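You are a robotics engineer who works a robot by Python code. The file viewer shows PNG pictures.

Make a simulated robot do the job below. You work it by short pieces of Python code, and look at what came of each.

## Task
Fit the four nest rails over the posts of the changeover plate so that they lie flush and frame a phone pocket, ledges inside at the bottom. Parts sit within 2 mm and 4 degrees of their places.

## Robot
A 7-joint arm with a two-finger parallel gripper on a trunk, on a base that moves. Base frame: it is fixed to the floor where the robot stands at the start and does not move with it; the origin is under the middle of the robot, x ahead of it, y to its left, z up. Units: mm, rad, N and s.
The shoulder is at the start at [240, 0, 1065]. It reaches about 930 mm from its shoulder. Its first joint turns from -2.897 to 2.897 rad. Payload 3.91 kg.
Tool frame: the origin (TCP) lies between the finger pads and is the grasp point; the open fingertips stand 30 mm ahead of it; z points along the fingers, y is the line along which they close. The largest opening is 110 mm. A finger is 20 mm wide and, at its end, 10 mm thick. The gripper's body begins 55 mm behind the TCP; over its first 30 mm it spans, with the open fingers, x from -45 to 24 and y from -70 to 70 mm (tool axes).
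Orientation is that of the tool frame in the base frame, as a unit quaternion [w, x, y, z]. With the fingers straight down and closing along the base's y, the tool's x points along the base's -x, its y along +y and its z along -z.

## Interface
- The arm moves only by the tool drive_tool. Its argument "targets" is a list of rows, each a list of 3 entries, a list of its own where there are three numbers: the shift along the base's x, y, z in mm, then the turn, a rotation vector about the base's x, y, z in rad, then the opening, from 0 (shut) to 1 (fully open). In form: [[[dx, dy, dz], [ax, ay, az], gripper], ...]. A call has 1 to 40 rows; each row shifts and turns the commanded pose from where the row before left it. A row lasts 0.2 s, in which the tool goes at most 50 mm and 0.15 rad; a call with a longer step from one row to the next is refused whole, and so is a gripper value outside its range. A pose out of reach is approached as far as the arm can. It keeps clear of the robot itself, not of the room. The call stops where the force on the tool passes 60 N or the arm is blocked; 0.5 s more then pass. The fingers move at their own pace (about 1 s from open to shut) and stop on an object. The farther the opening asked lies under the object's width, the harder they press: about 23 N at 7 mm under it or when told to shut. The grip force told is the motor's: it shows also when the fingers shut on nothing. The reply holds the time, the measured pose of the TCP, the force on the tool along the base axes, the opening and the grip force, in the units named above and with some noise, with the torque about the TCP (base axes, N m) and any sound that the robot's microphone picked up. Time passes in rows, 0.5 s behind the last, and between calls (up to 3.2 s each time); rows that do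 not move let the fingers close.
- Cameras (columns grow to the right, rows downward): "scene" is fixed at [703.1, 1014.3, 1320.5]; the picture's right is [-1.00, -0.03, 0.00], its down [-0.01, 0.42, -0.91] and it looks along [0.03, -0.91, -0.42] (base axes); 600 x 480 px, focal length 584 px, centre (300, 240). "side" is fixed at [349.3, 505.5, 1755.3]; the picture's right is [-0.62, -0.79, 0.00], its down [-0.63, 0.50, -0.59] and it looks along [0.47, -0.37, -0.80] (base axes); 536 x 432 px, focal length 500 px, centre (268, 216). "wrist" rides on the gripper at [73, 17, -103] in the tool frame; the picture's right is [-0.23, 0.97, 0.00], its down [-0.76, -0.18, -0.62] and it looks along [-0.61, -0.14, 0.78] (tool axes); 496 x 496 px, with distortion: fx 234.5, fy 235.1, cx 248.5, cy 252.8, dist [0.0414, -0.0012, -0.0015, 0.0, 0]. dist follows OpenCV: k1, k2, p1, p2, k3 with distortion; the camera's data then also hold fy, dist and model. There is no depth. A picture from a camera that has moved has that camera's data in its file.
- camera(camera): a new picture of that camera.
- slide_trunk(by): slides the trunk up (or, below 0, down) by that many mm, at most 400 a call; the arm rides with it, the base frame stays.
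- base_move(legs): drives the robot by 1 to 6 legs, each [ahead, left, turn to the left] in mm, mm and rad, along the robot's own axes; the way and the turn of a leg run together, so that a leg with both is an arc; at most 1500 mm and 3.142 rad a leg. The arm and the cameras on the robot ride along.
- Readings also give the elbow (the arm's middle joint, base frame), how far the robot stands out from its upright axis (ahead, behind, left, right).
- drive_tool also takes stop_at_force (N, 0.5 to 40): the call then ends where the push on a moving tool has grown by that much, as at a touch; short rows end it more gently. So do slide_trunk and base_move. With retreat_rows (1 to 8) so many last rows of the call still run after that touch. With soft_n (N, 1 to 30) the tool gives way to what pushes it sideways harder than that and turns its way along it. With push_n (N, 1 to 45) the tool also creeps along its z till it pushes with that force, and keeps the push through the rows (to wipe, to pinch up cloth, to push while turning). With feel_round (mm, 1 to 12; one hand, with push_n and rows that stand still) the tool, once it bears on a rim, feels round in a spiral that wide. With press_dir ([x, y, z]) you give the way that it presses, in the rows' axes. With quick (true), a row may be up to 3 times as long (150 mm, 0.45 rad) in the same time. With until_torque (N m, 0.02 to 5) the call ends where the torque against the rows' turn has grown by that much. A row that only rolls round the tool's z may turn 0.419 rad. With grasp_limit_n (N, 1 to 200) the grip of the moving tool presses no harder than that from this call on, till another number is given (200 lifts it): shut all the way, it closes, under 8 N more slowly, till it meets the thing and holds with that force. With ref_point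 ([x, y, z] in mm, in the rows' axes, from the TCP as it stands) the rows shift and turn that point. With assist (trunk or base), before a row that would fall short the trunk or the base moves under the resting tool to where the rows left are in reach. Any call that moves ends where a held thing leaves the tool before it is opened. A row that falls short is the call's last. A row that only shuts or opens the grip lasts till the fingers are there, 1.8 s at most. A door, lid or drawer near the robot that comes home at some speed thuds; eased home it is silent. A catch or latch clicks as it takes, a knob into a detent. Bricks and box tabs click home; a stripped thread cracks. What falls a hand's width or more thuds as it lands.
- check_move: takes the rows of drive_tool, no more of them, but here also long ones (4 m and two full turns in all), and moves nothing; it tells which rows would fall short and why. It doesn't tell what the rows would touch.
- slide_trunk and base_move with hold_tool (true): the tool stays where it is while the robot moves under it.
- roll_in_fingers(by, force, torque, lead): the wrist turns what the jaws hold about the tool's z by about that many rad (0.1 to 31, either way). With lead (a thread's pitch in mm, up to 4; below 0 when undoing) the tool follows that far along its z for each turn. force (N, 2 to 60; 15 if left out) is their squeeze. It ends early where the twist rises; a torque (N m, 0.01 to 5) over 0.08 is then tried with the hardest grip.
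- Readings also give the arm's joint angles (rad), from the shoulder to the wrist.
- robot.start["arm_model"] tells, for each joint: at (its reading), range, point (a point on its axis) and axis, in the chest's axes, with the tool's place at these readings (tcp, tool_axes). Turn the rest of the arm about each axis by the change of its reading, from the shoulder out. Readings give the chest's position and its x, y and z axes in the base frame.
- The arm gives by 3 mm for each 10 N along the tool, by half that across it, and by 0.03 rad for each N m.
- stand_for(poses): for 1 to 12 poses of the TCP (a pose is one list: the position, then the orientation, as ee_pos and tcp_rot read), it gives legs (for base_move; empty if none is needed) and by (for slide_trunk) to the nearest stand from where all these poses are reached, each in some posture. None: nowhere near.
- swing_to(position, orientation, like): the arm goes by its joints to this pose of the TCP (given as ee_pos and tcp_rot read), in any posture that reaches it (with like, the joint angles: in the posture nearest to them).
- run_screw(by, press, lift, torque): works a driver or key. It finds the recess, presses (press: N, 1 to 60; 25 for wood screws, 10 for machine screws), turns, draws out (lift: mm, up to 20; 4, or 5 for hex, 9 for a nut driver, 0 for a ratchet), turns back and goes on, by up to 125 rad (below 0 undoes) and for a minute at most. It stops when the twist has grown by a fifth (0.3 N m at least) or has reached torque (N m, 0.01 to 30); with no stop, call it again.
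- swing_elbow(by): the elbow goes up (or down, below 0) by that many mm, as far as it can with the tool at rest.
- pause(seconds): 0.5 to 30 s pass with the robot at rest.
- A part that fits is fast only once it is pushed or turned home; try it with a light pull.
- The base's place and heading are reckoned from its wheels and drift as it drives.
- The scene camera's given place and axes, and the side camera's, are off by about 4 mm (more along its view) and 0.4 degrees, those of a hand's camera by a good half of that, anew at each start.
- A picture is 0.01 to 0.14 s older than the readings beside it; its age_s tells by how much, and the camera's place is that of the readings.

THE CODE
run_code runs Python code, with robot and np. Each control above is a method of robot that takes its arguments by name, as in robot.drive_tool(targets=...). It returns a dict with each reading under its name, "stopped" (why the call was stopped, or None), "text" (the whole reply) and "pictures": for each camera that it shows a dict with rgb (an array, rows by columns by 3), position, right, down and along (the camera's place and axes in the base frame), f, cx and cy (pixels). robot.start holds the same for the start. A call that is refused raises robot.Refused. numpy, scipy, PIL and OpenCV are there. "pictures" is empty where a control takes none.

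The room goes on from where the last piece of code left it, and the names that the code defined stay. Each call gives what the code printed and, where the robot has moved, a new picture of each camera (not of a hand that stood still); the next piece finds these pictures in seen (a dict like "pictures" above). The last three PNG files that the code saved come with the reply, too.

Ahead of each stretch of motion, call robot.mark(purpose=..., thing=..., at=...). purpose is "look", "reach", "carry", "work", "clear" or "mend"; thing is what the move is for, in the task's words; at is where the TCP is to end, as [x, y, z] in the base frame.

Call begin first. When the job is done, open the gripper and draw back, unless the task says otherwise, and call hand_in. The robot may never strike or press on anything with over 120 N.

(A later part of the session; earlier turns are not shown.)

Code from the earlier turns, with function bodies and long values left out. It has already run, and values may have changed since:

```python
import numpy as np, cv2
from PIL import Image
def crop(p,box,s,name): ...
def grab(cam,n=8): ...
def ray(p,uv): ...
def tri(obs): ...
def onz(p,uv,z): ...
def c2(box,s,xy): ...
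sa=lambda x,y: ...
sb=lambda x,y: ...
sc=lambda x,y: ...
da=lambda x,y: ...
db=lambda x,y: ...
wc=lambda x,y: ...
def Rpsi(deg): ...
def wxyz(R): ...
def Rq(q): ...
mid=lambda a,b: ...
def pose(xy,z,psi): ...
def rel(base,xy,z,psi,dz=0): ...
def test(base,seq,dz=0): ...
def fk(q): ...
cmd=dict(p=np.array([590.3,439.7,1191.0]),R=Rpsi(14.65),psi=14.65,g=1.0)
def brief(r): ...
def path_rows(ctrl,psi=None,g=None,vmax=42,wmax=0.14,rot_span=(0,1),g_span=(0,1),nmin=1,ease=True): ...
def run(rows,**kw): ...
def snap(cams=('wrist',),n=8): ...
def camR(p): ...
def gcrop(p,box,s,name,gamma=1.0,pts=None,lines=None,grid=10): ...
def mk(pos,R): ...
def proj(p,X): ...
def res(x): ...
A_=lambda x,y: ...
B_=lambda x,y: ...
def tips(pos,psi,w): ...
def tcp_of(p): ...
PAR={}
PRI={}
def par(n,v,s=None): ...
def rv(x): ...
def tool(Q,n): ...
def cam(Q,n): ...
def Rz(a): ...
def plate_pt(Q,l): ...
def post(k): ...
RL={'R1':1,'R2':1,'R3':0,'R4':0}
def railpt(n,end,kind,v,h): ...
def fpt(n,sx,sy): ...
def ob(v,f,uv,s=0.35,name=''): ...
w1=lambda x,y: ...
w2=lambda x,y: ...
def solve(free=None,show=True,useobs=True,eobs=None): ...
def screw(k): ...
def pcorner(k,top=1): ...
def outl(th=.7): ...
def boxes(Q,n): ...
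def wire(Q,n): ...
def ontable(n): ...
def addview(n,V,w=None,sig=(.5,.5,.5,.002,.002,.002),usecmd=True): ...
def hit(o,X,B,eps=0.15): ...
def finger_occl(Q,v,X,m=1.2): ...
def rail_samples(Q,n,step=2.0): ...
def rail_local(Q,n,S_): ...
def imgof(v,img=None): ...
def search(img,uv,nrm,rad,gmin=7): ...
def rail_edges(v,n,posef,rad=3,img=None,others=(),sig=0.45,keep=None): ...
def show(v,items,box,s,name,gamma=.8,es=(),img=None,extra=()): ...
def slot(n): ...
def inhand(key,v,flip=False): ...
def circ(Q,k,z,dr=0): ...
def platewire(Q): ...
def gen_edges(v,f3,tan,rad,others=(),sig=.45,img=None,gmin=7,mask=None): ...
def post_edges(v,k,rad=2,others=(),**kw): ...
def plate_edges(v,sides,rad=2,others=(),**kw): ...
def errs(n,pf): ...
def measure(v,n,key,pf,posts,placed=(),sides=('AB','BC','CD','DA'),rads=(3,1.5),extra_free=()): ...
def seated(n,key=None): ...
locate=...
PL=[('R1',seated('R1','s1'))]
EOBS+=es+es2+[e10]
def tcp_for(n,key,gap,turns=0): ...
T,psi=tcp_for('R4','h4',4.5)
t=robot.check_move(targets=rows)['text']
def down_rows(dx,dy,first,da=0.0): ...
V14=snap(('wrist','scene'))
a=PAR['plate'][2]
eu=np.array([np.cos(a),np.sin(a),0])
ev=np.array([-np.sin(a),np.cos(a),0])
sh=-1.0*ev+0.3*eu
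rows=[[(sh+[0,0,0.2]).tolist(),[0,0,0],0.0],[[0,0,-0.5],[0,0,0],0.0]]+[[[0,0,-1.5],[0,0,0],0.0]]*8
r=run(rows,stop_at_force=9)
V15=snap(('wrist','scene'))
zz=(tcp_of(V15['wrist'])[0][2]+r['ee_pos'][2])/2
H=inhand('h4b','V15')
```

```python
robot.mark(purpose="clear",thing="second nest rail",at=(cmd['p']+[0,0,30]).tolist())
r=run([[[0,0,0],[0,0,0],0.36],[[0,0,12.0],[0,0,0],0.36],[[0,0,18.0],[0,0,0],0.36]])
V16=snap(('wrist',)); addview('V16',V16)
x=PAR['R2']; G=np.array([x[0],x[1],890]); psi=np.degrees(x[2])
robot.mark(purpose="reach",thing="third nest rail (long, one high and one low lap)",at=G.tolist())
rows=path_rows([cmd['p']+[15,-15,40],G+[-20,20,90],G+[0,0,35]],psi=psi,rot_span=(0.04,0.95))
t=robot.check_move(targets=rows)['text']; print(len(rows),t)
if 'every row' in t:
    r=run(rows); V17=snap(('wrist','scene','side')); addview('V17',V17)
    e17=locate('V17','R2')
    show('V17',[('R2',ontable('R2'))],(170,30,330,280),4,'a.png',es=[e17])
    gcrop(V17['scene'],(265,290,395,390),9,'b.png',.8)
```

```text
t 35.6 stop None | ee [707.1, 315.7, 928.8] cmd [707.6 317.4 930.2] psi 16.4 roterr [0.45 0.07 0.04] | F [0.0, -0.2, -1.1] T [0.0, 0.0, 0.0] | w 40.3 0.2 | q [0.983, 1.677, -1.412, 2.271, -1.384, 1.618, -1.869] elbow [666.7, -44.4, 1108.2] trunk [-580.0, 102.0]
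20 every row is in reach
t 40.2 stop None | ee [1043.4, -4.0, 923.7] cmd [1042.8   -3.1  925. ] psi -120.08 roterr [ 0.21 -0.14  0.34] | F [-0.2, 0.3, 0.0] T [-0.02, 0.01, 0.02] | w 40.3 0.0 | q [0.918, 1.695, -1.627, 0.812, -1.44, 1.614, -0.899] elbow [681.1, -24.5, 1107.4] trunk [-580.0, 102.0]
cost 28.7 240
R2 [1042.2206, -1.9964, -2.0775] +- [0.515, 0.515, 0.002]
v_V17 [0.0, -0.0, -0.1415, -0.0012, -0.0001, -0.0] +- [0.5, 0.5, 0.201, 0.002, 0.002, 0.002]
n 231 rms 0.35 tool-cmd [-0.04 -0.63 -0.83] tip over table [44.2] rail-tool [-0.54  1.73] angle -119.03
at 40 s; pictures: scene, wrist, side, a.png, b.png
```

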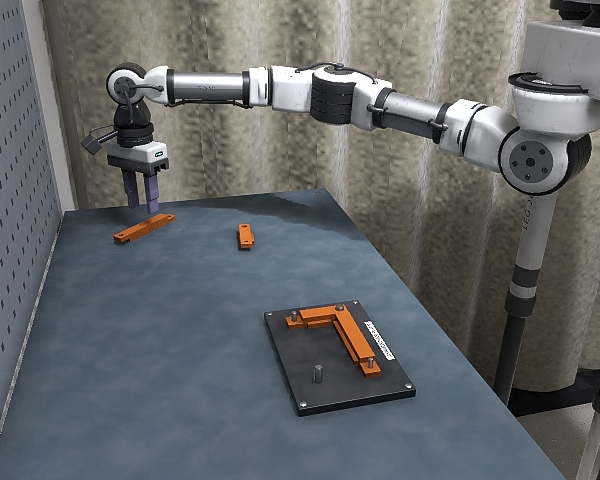

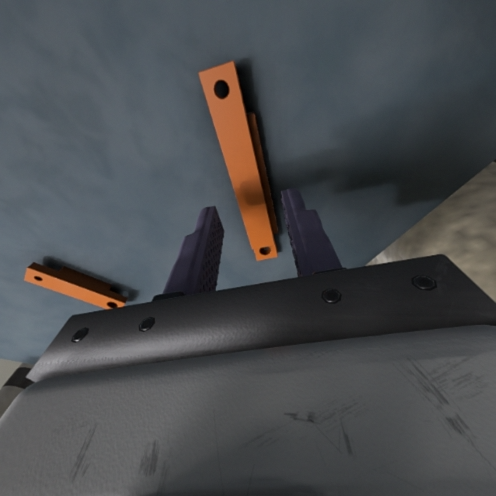

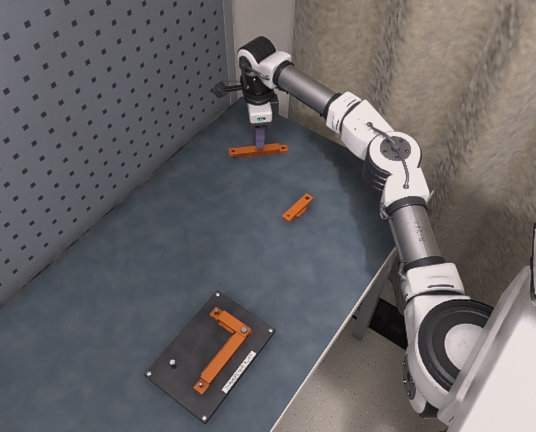

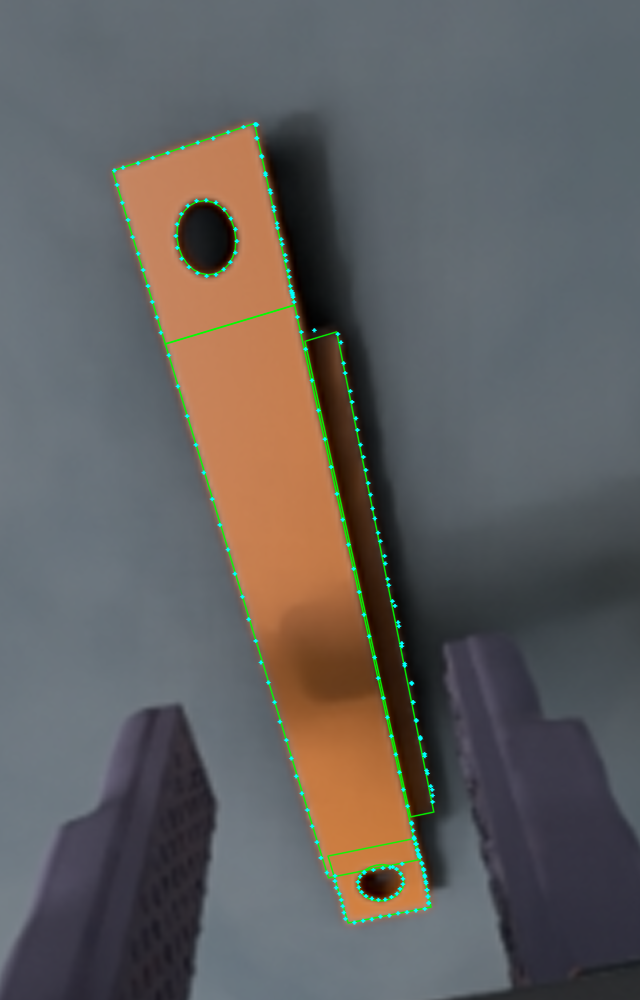

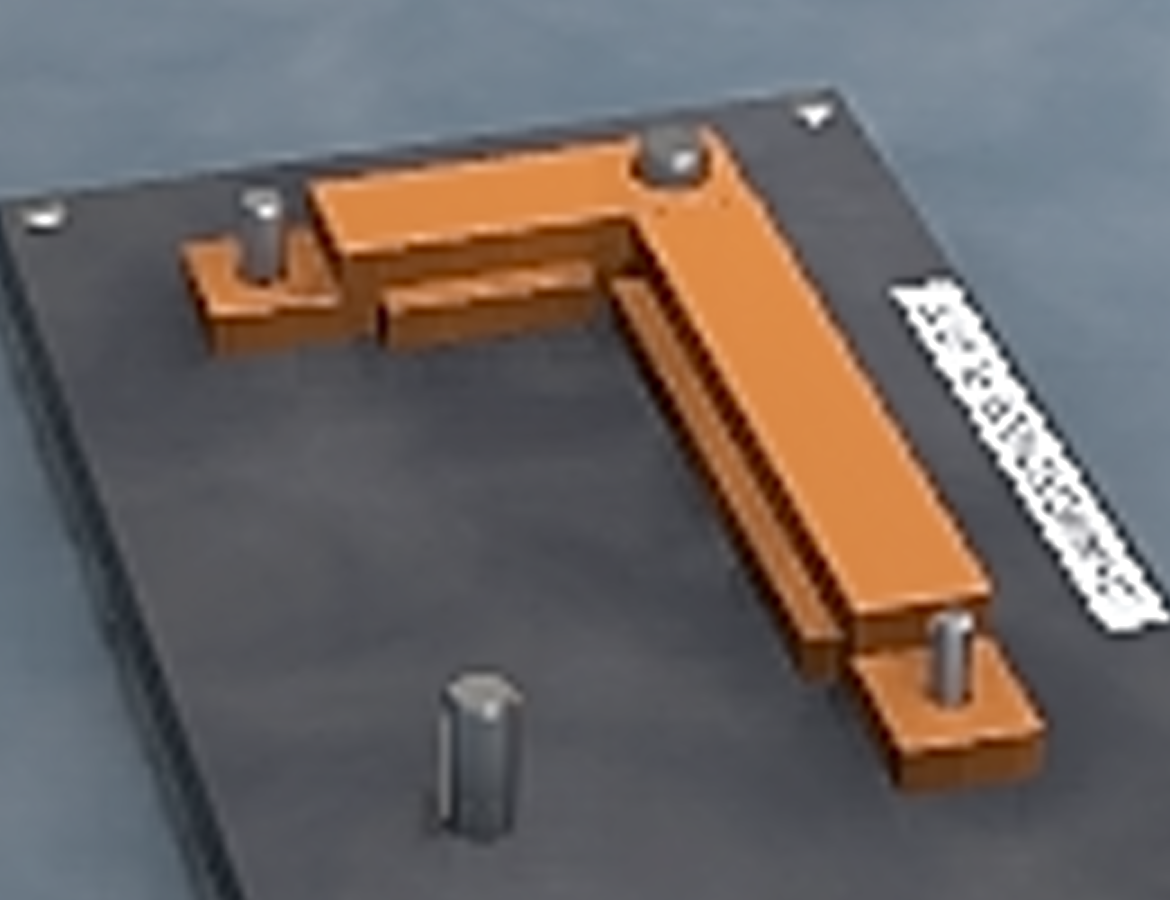

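```python
par('h2',[0,0,39,0,0,0],[2,.5,1,.02,.02,.02])
T,psi=tcp_for('R2','h2',4.5,-1)
rows=path_rows([cmd['p']+[0,0,35],cmd['p']+[-50,60,65],T+[0,0,70],T+[0,0,45],T],psi=psi-2,rot_span=(0.06,0.92))+[[[0,0,-27],[0,0,0],0]]
t=robot.check_move(targets=rows)['text']; print(T,psi,t)
def grasp(n,key,vn,G,psi,flip=False):
    r=run(path_rows([G],psi=psi,vmax=18))
    V=snap(('wrist',)); addview(vn,V); locate(vn,n,(4,1.5))
    h=tool(PAR,vn)[0][2]-30-PAR['zt'][0]
    if 8.4<h<10.5:
        r=run([[[0,0,0],[0,0,0],0.0]]); V=snap(('wrist',)); addview(vn+'g',V)
        for rad in (4,1.5):
            e=rail_edges(vn+'g',n,inhand(key,vn+'g',flip),rad); solve([key],eobs=[e],useobs=False,show=rad<2)
        show(vn+'g',[(n,inhand(key,vn+'g',flip))],(170,50,330,300),4,'a.png',es=[e])
if 'every row' in t:
    grasp('R2','h2','V18',cmd['p']+[-0.55,1.2,-34.7],-119.1)
```

```text
[722.24542119 387.14998145 926.03077456] -253.54724274543742 every row is in reach
t 41.3 stop None | ee [1042.2, -4.1, 888.7] cmd [1042.3   -1.9  890.3] psi -119.1 roterr [ 0.12 -0.2   0.28] | F [-0.2, 0.0, 0.1] T [0.02, -0.03, 0.02] | w 40.3 0.0 | q [0.934, 1.649, -1.646, 0.845, -1.461, 1.564, -0.902] elbow [679.6, -28.4, 1091.2] trunk [-580.0, 102.0]
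cost 39.9 201
R2 [1042.9397, -1.6252, -2.0761] +- [0.504, 0.503, 0.002]
v_V18 [0.0001, -0.0, -0.8577, 0.0003, -0.0001, -0.0] +- [0.5, 0.5, 0.172, 0.002, 0.002, 0.002]
n 192 rms 0.45 tool-cmd [-0.01 -1.4  -1.93] tip over table [8.4] rail-tool [0.69 1.67] angle -118.95
at 41 s; pictures: scene, wrist, side
```

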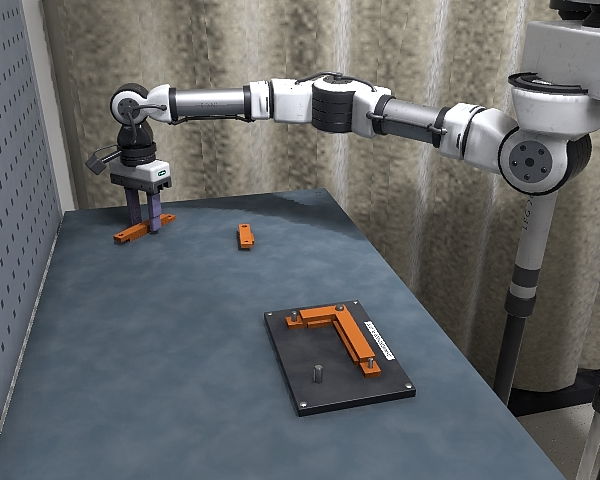

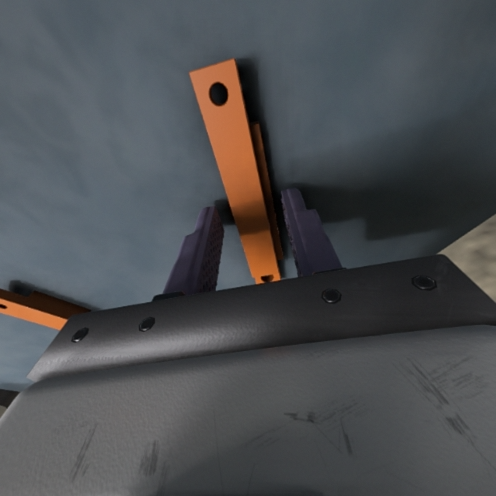

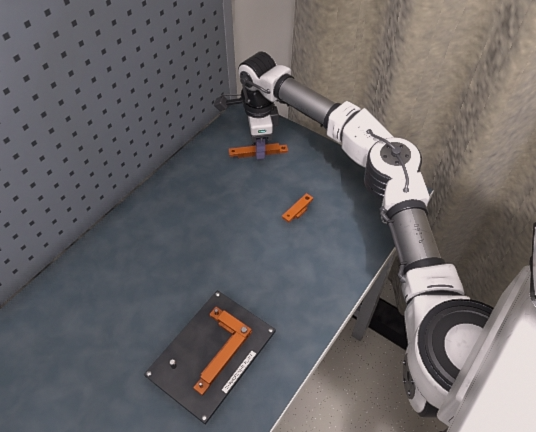

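```python
r=run([[[0,0,0.9],[0,0,0],0.30],[[0,0,0],[0,0,0],0.0]]); V19=snap(('wrist',)); addview('V19',V19)
for rad in (4,1.5):
    e=rail_edges('V19','R2',inhand('h2','V19'),rad); solve(['h2'],eobs=[e],useobs=False,show=rad<2)
show('V19',[('R2',inhand('h2','V19'))],(170,50,330,300),4,'a.png',es=[e])
# refine the placed rails from the picture taken while drawing back
par('s4',np.zeros(6),[.3,.3,.05,.001,.001,.006]); PL=[('R1',seated('R1','s1')),('R4',seated('R4','s4'))]
def nopost(n): return lambda X,uv:np.hypot(np.abs(X[:,0])-PAR['ab'][RL[n]]/2,X[:,1])>7
for rad in (3,1.5):
    es=[rail_edges('V16',n,f,rad,others=[o for o in PL if o[0]!=n],keep=nopost(n)) for n,f in PL]+[post_edges('V16',k,rad) for k in 'ABCD']+[plate_edges('V16',('AB','BC','DA'),rad,PL)]
    solve(['v_V16','s4'],eobs=es,useobs=False,show=False)
EOBS+=es+[e17]
USED=lambda:[k for k in PAR if (not k.startswith('v_') or k[2:] in {e['v'] for e in EOBS}|{'P0','P1'}) and k not in('h1b','h4','h4b','h2','h2b','h3','h3b')]
s=solve(USED(),show=('wc','zt','plate','ab','tp','hp','pdia','hd','H','W','lap','ledge','s1','s4','R3'))
show('V16',PL,(130,60,496,300),4,'b.png',es=es,extra=platewire(PAR)[4:]);
```

```text
t 42.2 stop None | ee [1043.0, -3.0, 890.0] cmd [1042.3   -1.9  891.2] psi -119.1 roterr [ 0.12 -0.2   0.28] | F [0.1, -0.3, 0.6] T [0.03, 0.01, 0.01] | w 19.0 23.3 | q [0.932, 1.651, -1.644, 0.843, -1.459, 1.566, -0.901] elbow [680.7, -30.0, 1090.4] trunk [-580.0, 102.0]
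cost 22.1 130
h2 [1.1533, 0.0085, 39.458, 0.0048, -0.0046, 0.0023] +- [0.088, 0.085, 0.235, 0.006, 0.004, 0.001]
cost 374.4 2280
wc [-0.6015, -1.5055, -0.4229, 0.0016, -0.0027, 0.0041] +- [0.221, 0.205, 0.305, 0.001, 0.001, 0.001]
zt [850.08] +- [0.32]
plate [690.3336, 377.6991, 0.2874] +- [0.237, 0.25, 0.001]
ab [66.4, 124.46] +- [0.115, 0.196]
tp [11.52] +- [0.253]
hp [21.11] +- [0.158]
W [19.94] +- [0.042]
H [15.87] +- [0.147]
lap [10.45] +- [0.047]
ledge [5.0887, 7.7689, 16.3393] +- [0.047, 0.188, 0.078]
R3 [845.1827, 36.3899, 1.7563] +- [0.44, 0.483, 0.009]
hd [12.48, 8.44, 10.24, 6.62] +- [0.11, 0.094, 0.227, 0.057]
pdia [11.57, 7.92, 9.62, 5.73] +- [0.109, 0.115, 0.062, 0.048]
s1 [0.1799, -0.2308, -0.014, 0.0, -0.0005, -0.0006] +- [0.069, 0.049, 0.049, 0.001, 0.001, 0.001]
s4 [0.201, -0.2726, 0.0164, 0.0, -0.0003, 0.0025] +- [0.096, 0.082, 0.05, 0.001, 0.001, 0.002]
at 42 s; pictures: scene, wrist, side, a.png, b.png
```

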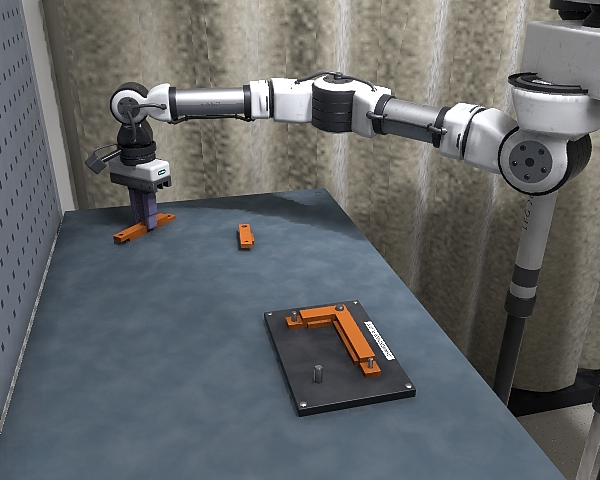

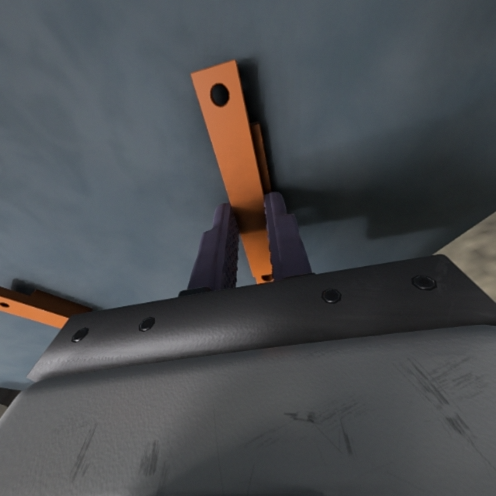

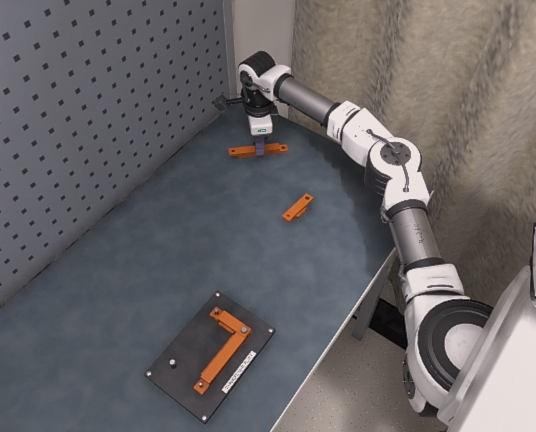

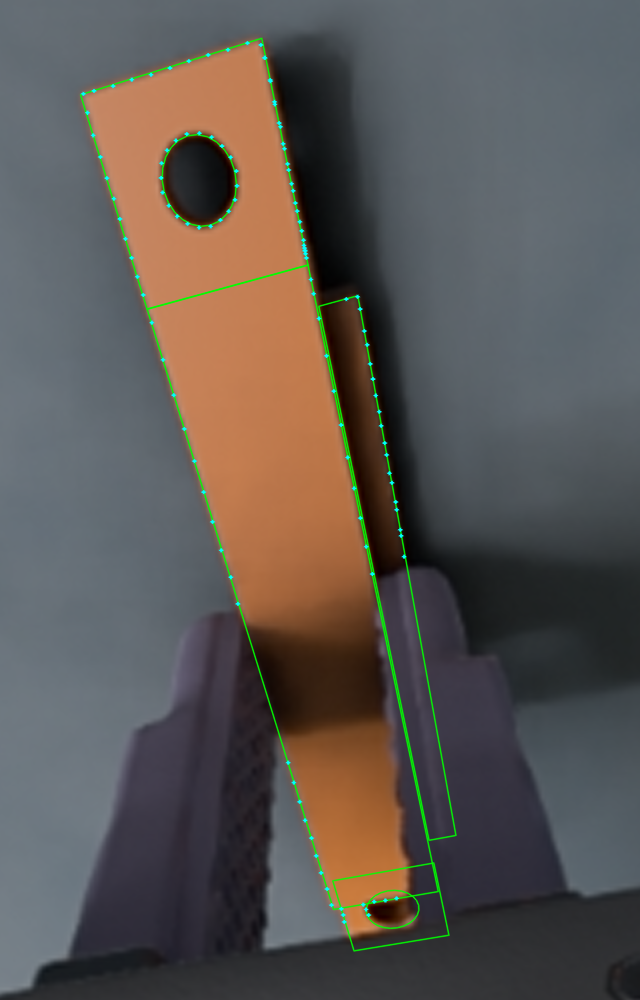

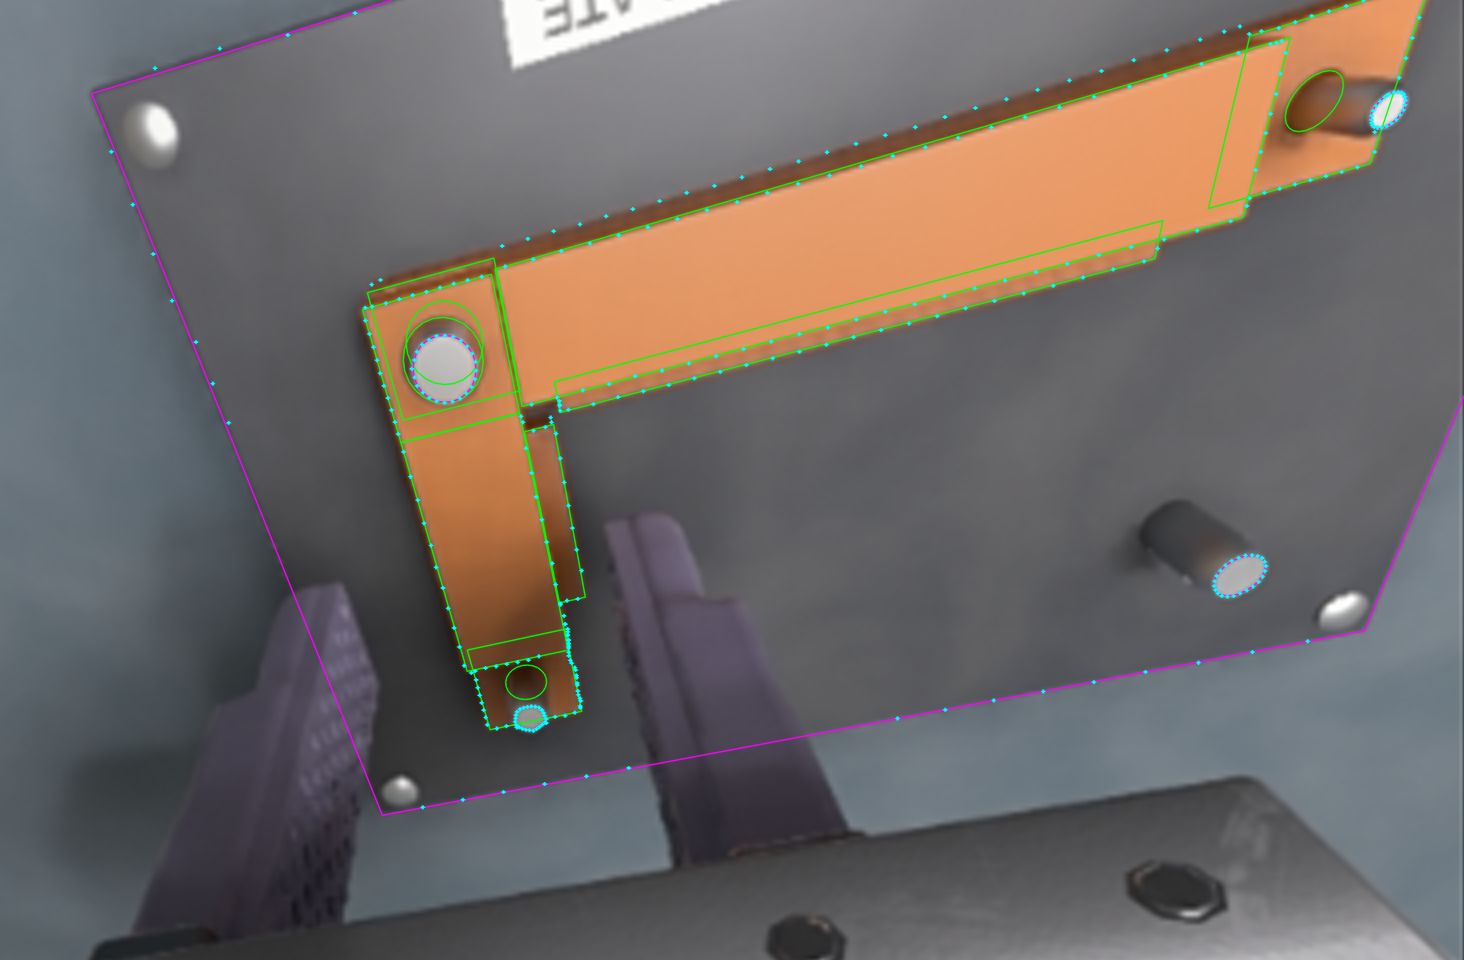

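```python
T,psi=tcp_for('R2','h2',4.5,-1); T=T+0.3*eu; print(T,psi)
robot.mark(purpose="carry",thing="third nest rail (long, one high and one low lap)",at=(T-[0,0,25]).tolist())
rows=path_rows([cmd['p']+[0,0,70],cmd['p']+[-50,60,100],T+[0,0,70],T+[0,0,45],T],psi=psi,rot_span=(0.05,0.92))
t=robot.check_move(targets=rows)['text']; print(len(rows),t,np.round([x[0] for x in rows[-3:]],1))
if 'every row' in t:
    r=run(rows); V20=snap(('wrist','scene')); addview('V20',V20); H=inhand('h2','V20')
    PRI['h2']=(PAR['h2'].copy(),np.array([.4,.2,.3,.006,.006,.003]))
    es=measure('V20','R2','h2',H,'AD',placed=PL,sides=('AB','BC','DA'),rads=(4,2,1.5)); d,dR=errs('R2',H)
    b=(195,70,245,120)
    Image.fromarray(np.hstack([gcrop(V20['wrist'],b,12,None,.7),show('V20',[('R2',H)],b,12,None,.7,extra=platewire(PAR)[4:8])])).save('b.png')
    show('V20',[('R2',H)]+PL,(110,0,430,300),4,'a.png',es=es,extra=platewire(PAR)[4:])
```

```text
[722.13596966 388.30239303 926.6669763 ] -253.39957340134146
20 every row is in reach [[-17.6  21.5  -6.5]
 [-18.7  22.9 -19.1]
 [ -2.2   2.6 -19.9]]
t 46.7 stop None | ee [723.4, 389.4, 926.4] cmd [722.1 388.3 926.7] psi -253.4 roterr [-0.18  0.14  0.39] | F [-0.7, -0.5, -0.5] T [-0.02, -0.03, 0.01] | w 19.0 23.4 | q [0.766, 1.897, -1.573, 2.117, -1.288, 1.405, 2.857] elbow [693.9, 33.0, 1180.6] trunk [-580.0, 102.0]
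cost 104.4 431
v_V20 [-0.2691, 0.6952, -0.2604, -0.0021, -0.0014, -0.0009] +- [0.1, 0.101, 0.168, 0.001, 0.002, 0.001]
h2 [1.2265, -0.0451, 39.5176, 0.0095, -0.0043, 0.0021] +- [0.069, 0.078, 0.182, 0.005, 0.003, 0.001]
[(123, 0.61), (24, 0.6), (24, 0.34), (10, 0.79), (152, 0.31), (86, 0.57)]
tool-cmd [ 0.03  0.92 -0.48]
post top - hole mouth [[-0.81, -0.87, -11.95], [0.06, -0.61, -3.93]] centre [-0.41 -0.75 -3.97] dR deg [-0.1   0.46 -0.45]
at 47 s; pictures: scene, wrist, side, b.png, a.png
```

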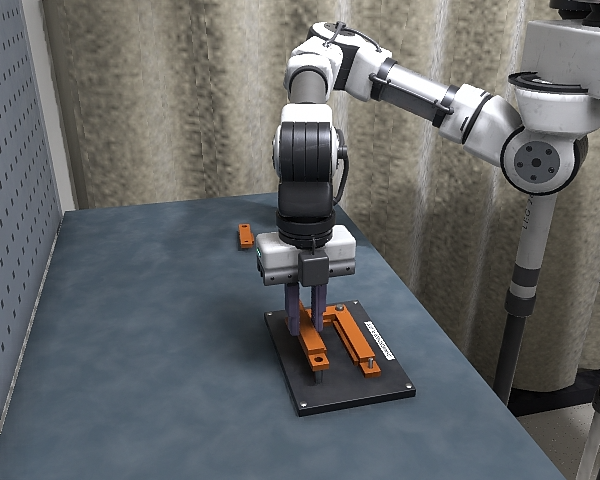

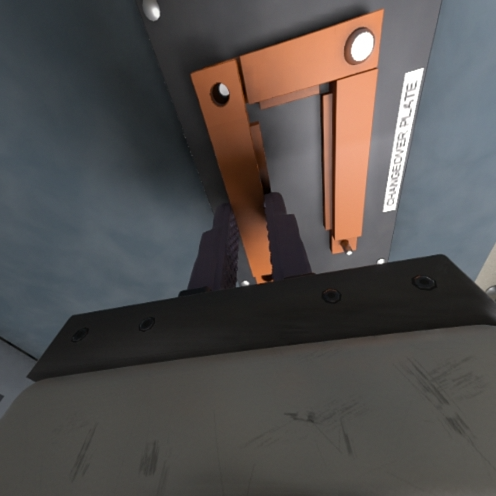

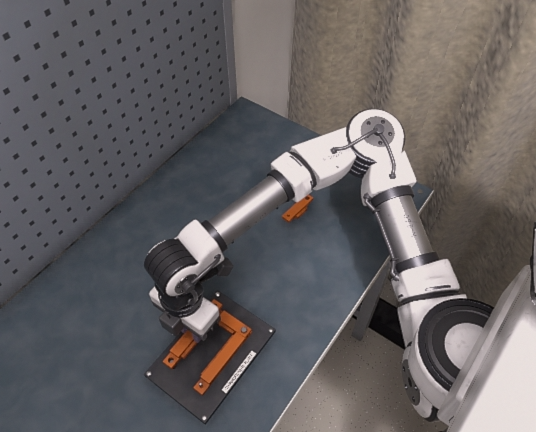

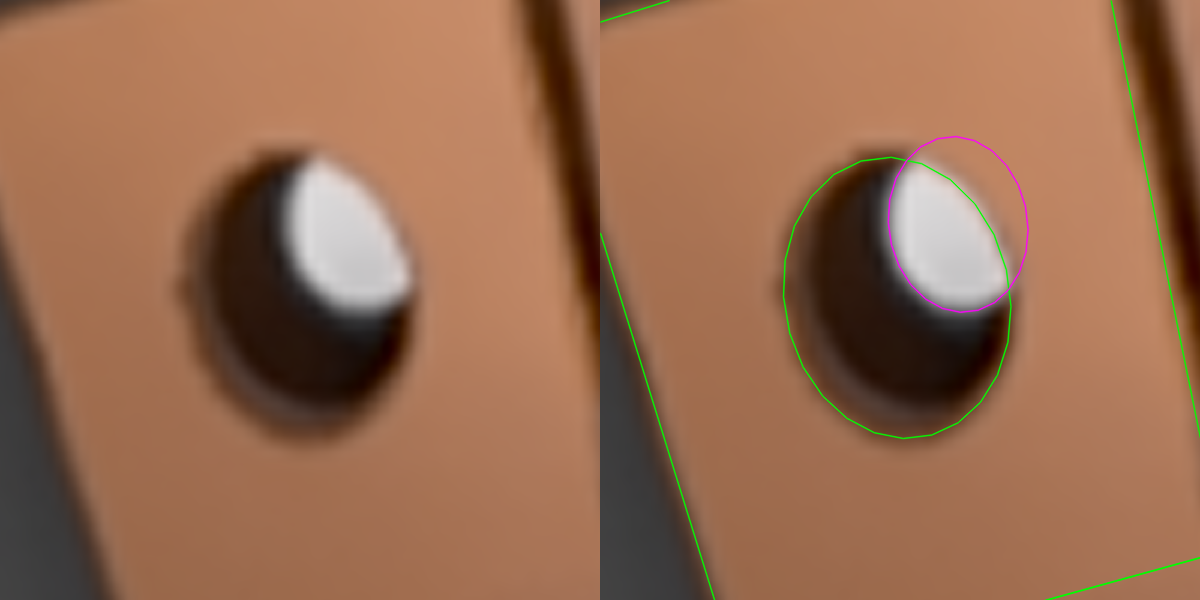

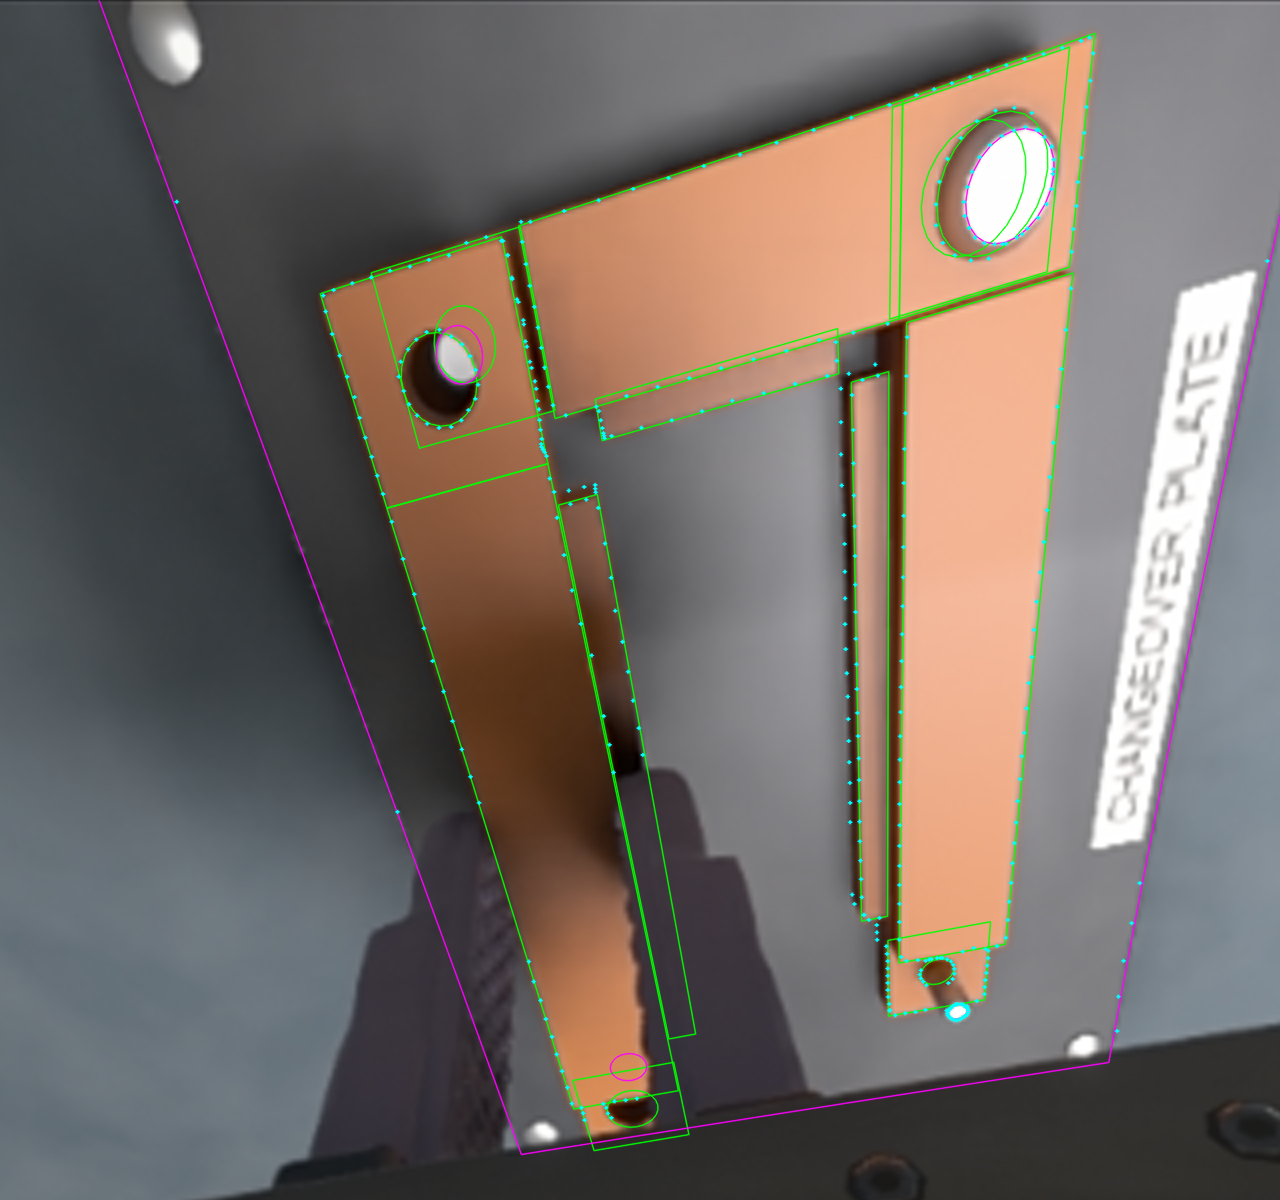

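```python
Z=np.array([0,0,1.]); row=lambda v,da=0.0:[[float(x) for x in v],[0,0,float(da)],0.0]
rows=[row(-0.25*eu-0.5*ev-2.0*Z,np.radians(-0.22))]+[row(-1.3*Z)]*3+[row(-2.5*Z)]*2+[row(-1.5*Z)]*2+[row(0.4*eu+0.1*ev-1.5*Z)]+[row(-1.5*Z)]*2+[row(-2.5*Z)]*2+[row(-1.5*Z)]*4
r=run(rows,stop_at_force=9)
def after(vn,n,key,posts,flip=False,box=(275,290,395,400)):
    V=snap(('wrist','scene')); zz=(tcp_of(V['wrist'])[0][2]+r['ee_pos'][2])/2; print(zz)
    if r['stopped']: cmd['p'][2]=zz
    V['cmd']=dict(cmd); addview(vn,V,sig=(.6,.6,1,.002,.002,.002)); H=inhand(key,vn,flip)
    es=measure(vn,n,key,H,posts,placed=PL,sides=None,rads=(4,2,1.5)); errs(n,H)
    Image.fromarray(np.hstack([gcrop(V['scene'],box,7,None,.8),show('scene',[(n,seated(n))],box,7,None,img=V['scene']['f32'])])).save('a.png')
    gcrop(V['wrist'],(150,20,430,300),4,'b.png',.7); return V
par('h2b',PAR['h2'],[.5,.2,.7,.02,.02,.005]); V21=after('V21','R2','h2b','AB')
```

```text
t 50.8 stop stopped in row 17: the force on the tool changed by as much as was asked; the commanded pose now lies on the row's line, as far along as the tool got | ee [722.4, 388.0, 901.4] cmd [722.4 388.  897.3] psi -253.62 roterr [-0.16 -0.02  0.13] | F [-0.3, -0.6, 0.7] T [-0.06, 0.01, -0.01] | w 19.0 22.9 | q [0.757, 1.874, -1.627, 2.129, -1.339, 1.368, 2.878] elbow [699.2, 37.2, 1170.4] trunk [-581.0, 101.0]
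901.5518734279682
cost 154.6 396
v_V21 [-0.4979, 0.5481, 0.4692, -0.0015, -0.0023, -0.0012] +- [0.073, 0.049, 0.165, 0.001, 0.002, 0.001]
h2b [1.1128, -0.1599, 40.134, 0.0102, -0.0158, 0.002] +- [0.078, 0.085, 0.232, 0.007, 0.005, 0.001]
[(125, 0.93), (24, 0.53), (24, 0.81), (142, 0.34), (69, 0.59)]
tool-cmd [-0.56  0.14  0.47]
post top - hole mouth [[-0.18, 0.33, 13.51], [-0.31, 0.21, 20.18]] centre [-0.28  0.22 20.81] dR deg [-0.76  0.51  0.03]
at 51 s; pictures: scene, wrist, side, a.png, b.png
```

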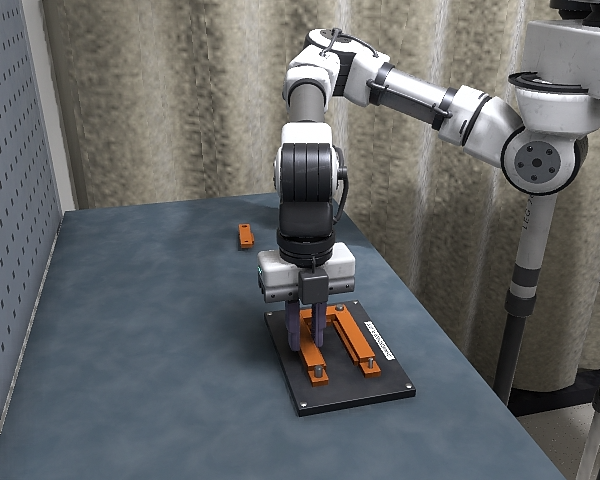

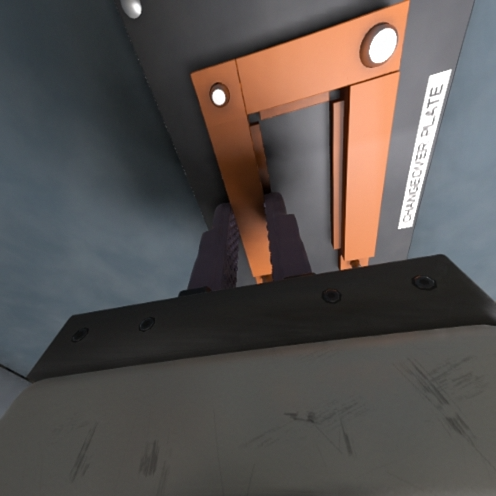

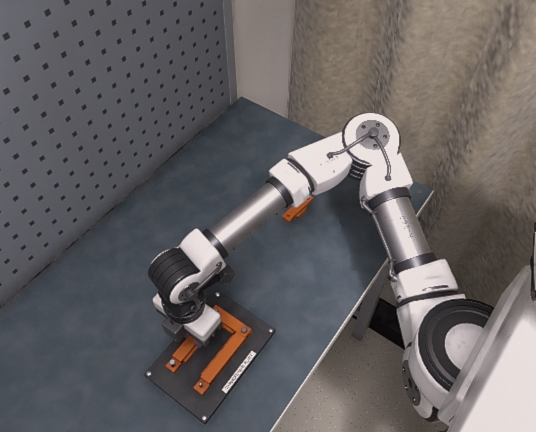

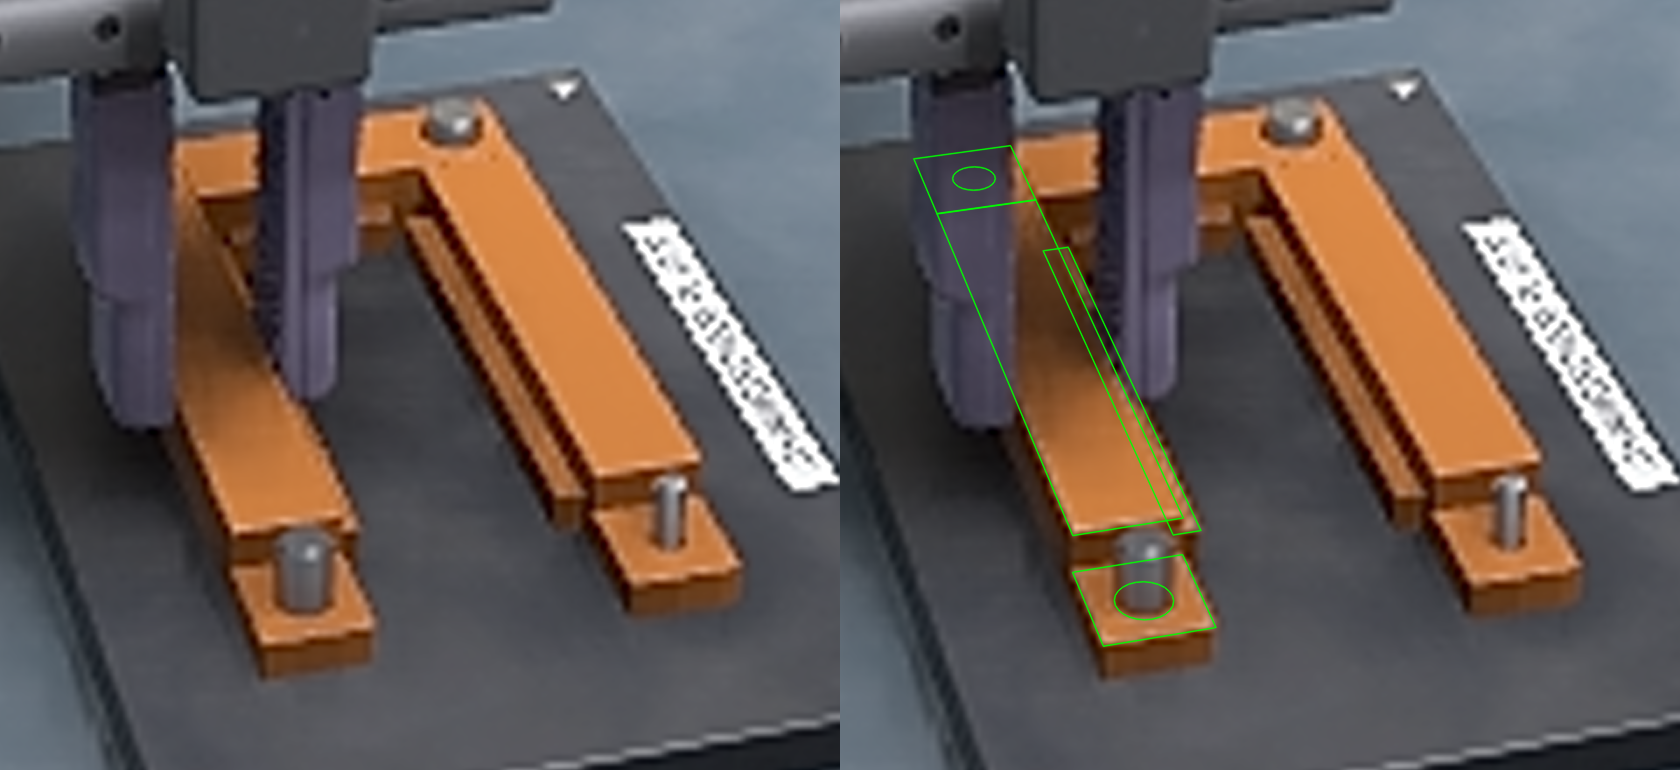

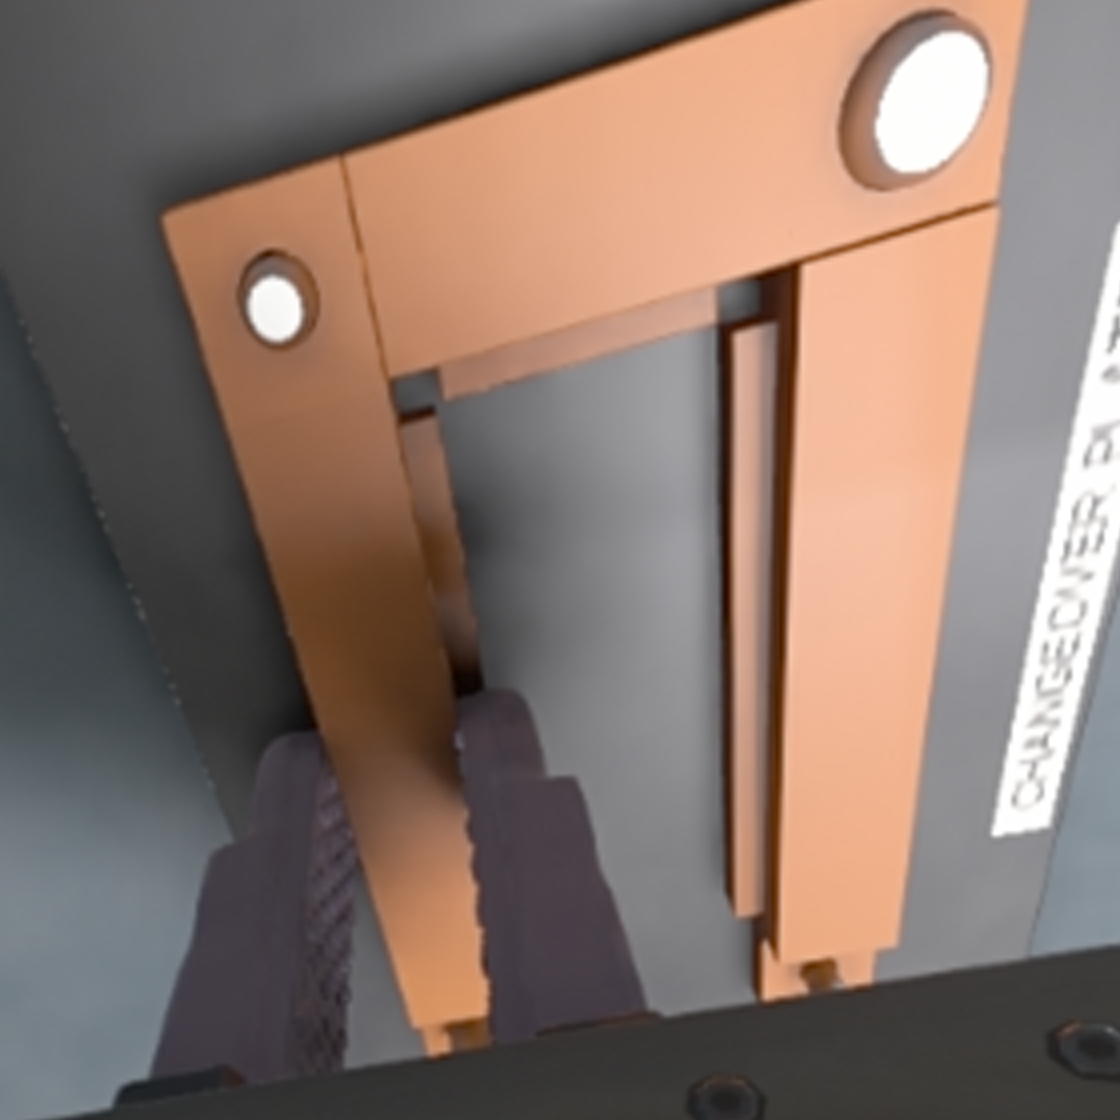

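```python
robot.mark(purpose="clear",thing="third nest rail",at=(cmd['p']+[0,0,30]).tolist())
r=run([[[0,0,0],[0,0,0],0.36],[[0,0,12.0],[0,0,0],0.36],[[0,0,18.0],[0,0,0],0.36]])
V22=snap(('wrist',)); addview('V22',V22)
x=PAR['R3']; G=np.array([x[0],x[1],890.5]); psi=np.degrees(x[2])-360
robot.mark(purpose="reach",thing="last nest rail (short, both laps high)",at=G.tolist())
rows=path_rows([cmd['p']+[6,-18,40],G+[-8,22,90],G+[0,0,35]],psi=psi,rot_span=(0.3,0.9))
t=robot.check_move(targets=rows)['text']; print(len(rows),t)
if 'every row' in t:
    r=run(rows); V23=snap(('wrist','scene','side')); addview('V23',V23)
    e23=locate('V23','R3')
    show('V23',[('R3',ontable('R3'))],(180,90,330,260),6,'a.png',es=[e23])
    gcrop(V23['scene'],(265,290,395,400),9,'b.png',.8)
```

```text
t 52.2 stop None | ee [723.0, 387.6, 930.9] cmd [722.4 388.  931.6] psi -253.62 roterr [-0.16 -0.02  0.13] | F [-0.1, 0.3, -0.7] T [0.02, 0.02, 0.0] | w 40.5 0.1 | q [0.771, 1.909, -1.566, 2.117, -1.276, 1.405, 2.859] elbow [690.2, 30.2, 1188.0] trunk [-581.0, 101.0]
11 every row is in reach
t 55.0 stop None | ee [844.6, 36.5, 924.7] cmd [845.2  36.4 925.5] psi -259.37 roterr [0.31 0.19 0.24] | F [-0.3, 0.1, -1.0] T [0.0, 0.03, 0.01] | w 40.5 0.1 | q [1.471, 1.778, -1.562, 1.852, -1.363, 1.522, 2.014] elbow [532.7, -151.7, 1137.2] trunk [-581.0, 101.0]
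cost 45.7 199
R3 [845.6354, 36.0561, 1.7549] +- [0.516, 0.516, 0.003]
v_V23 [0.0, 0.0, -0.0818, 0.0002, 0.0009, 0.0] +- [0.5, 0.5, 0.231, 0.002, 0.002, 0.002]
n 190 rms 0.51 tool-cmd [-0.57 -0.61 -0.97] tip over table [44.46] rail-tool [1.02 0.27] angle 100.55
at 55 s; pictures: scene, wrist, side, a.png, b.png
```

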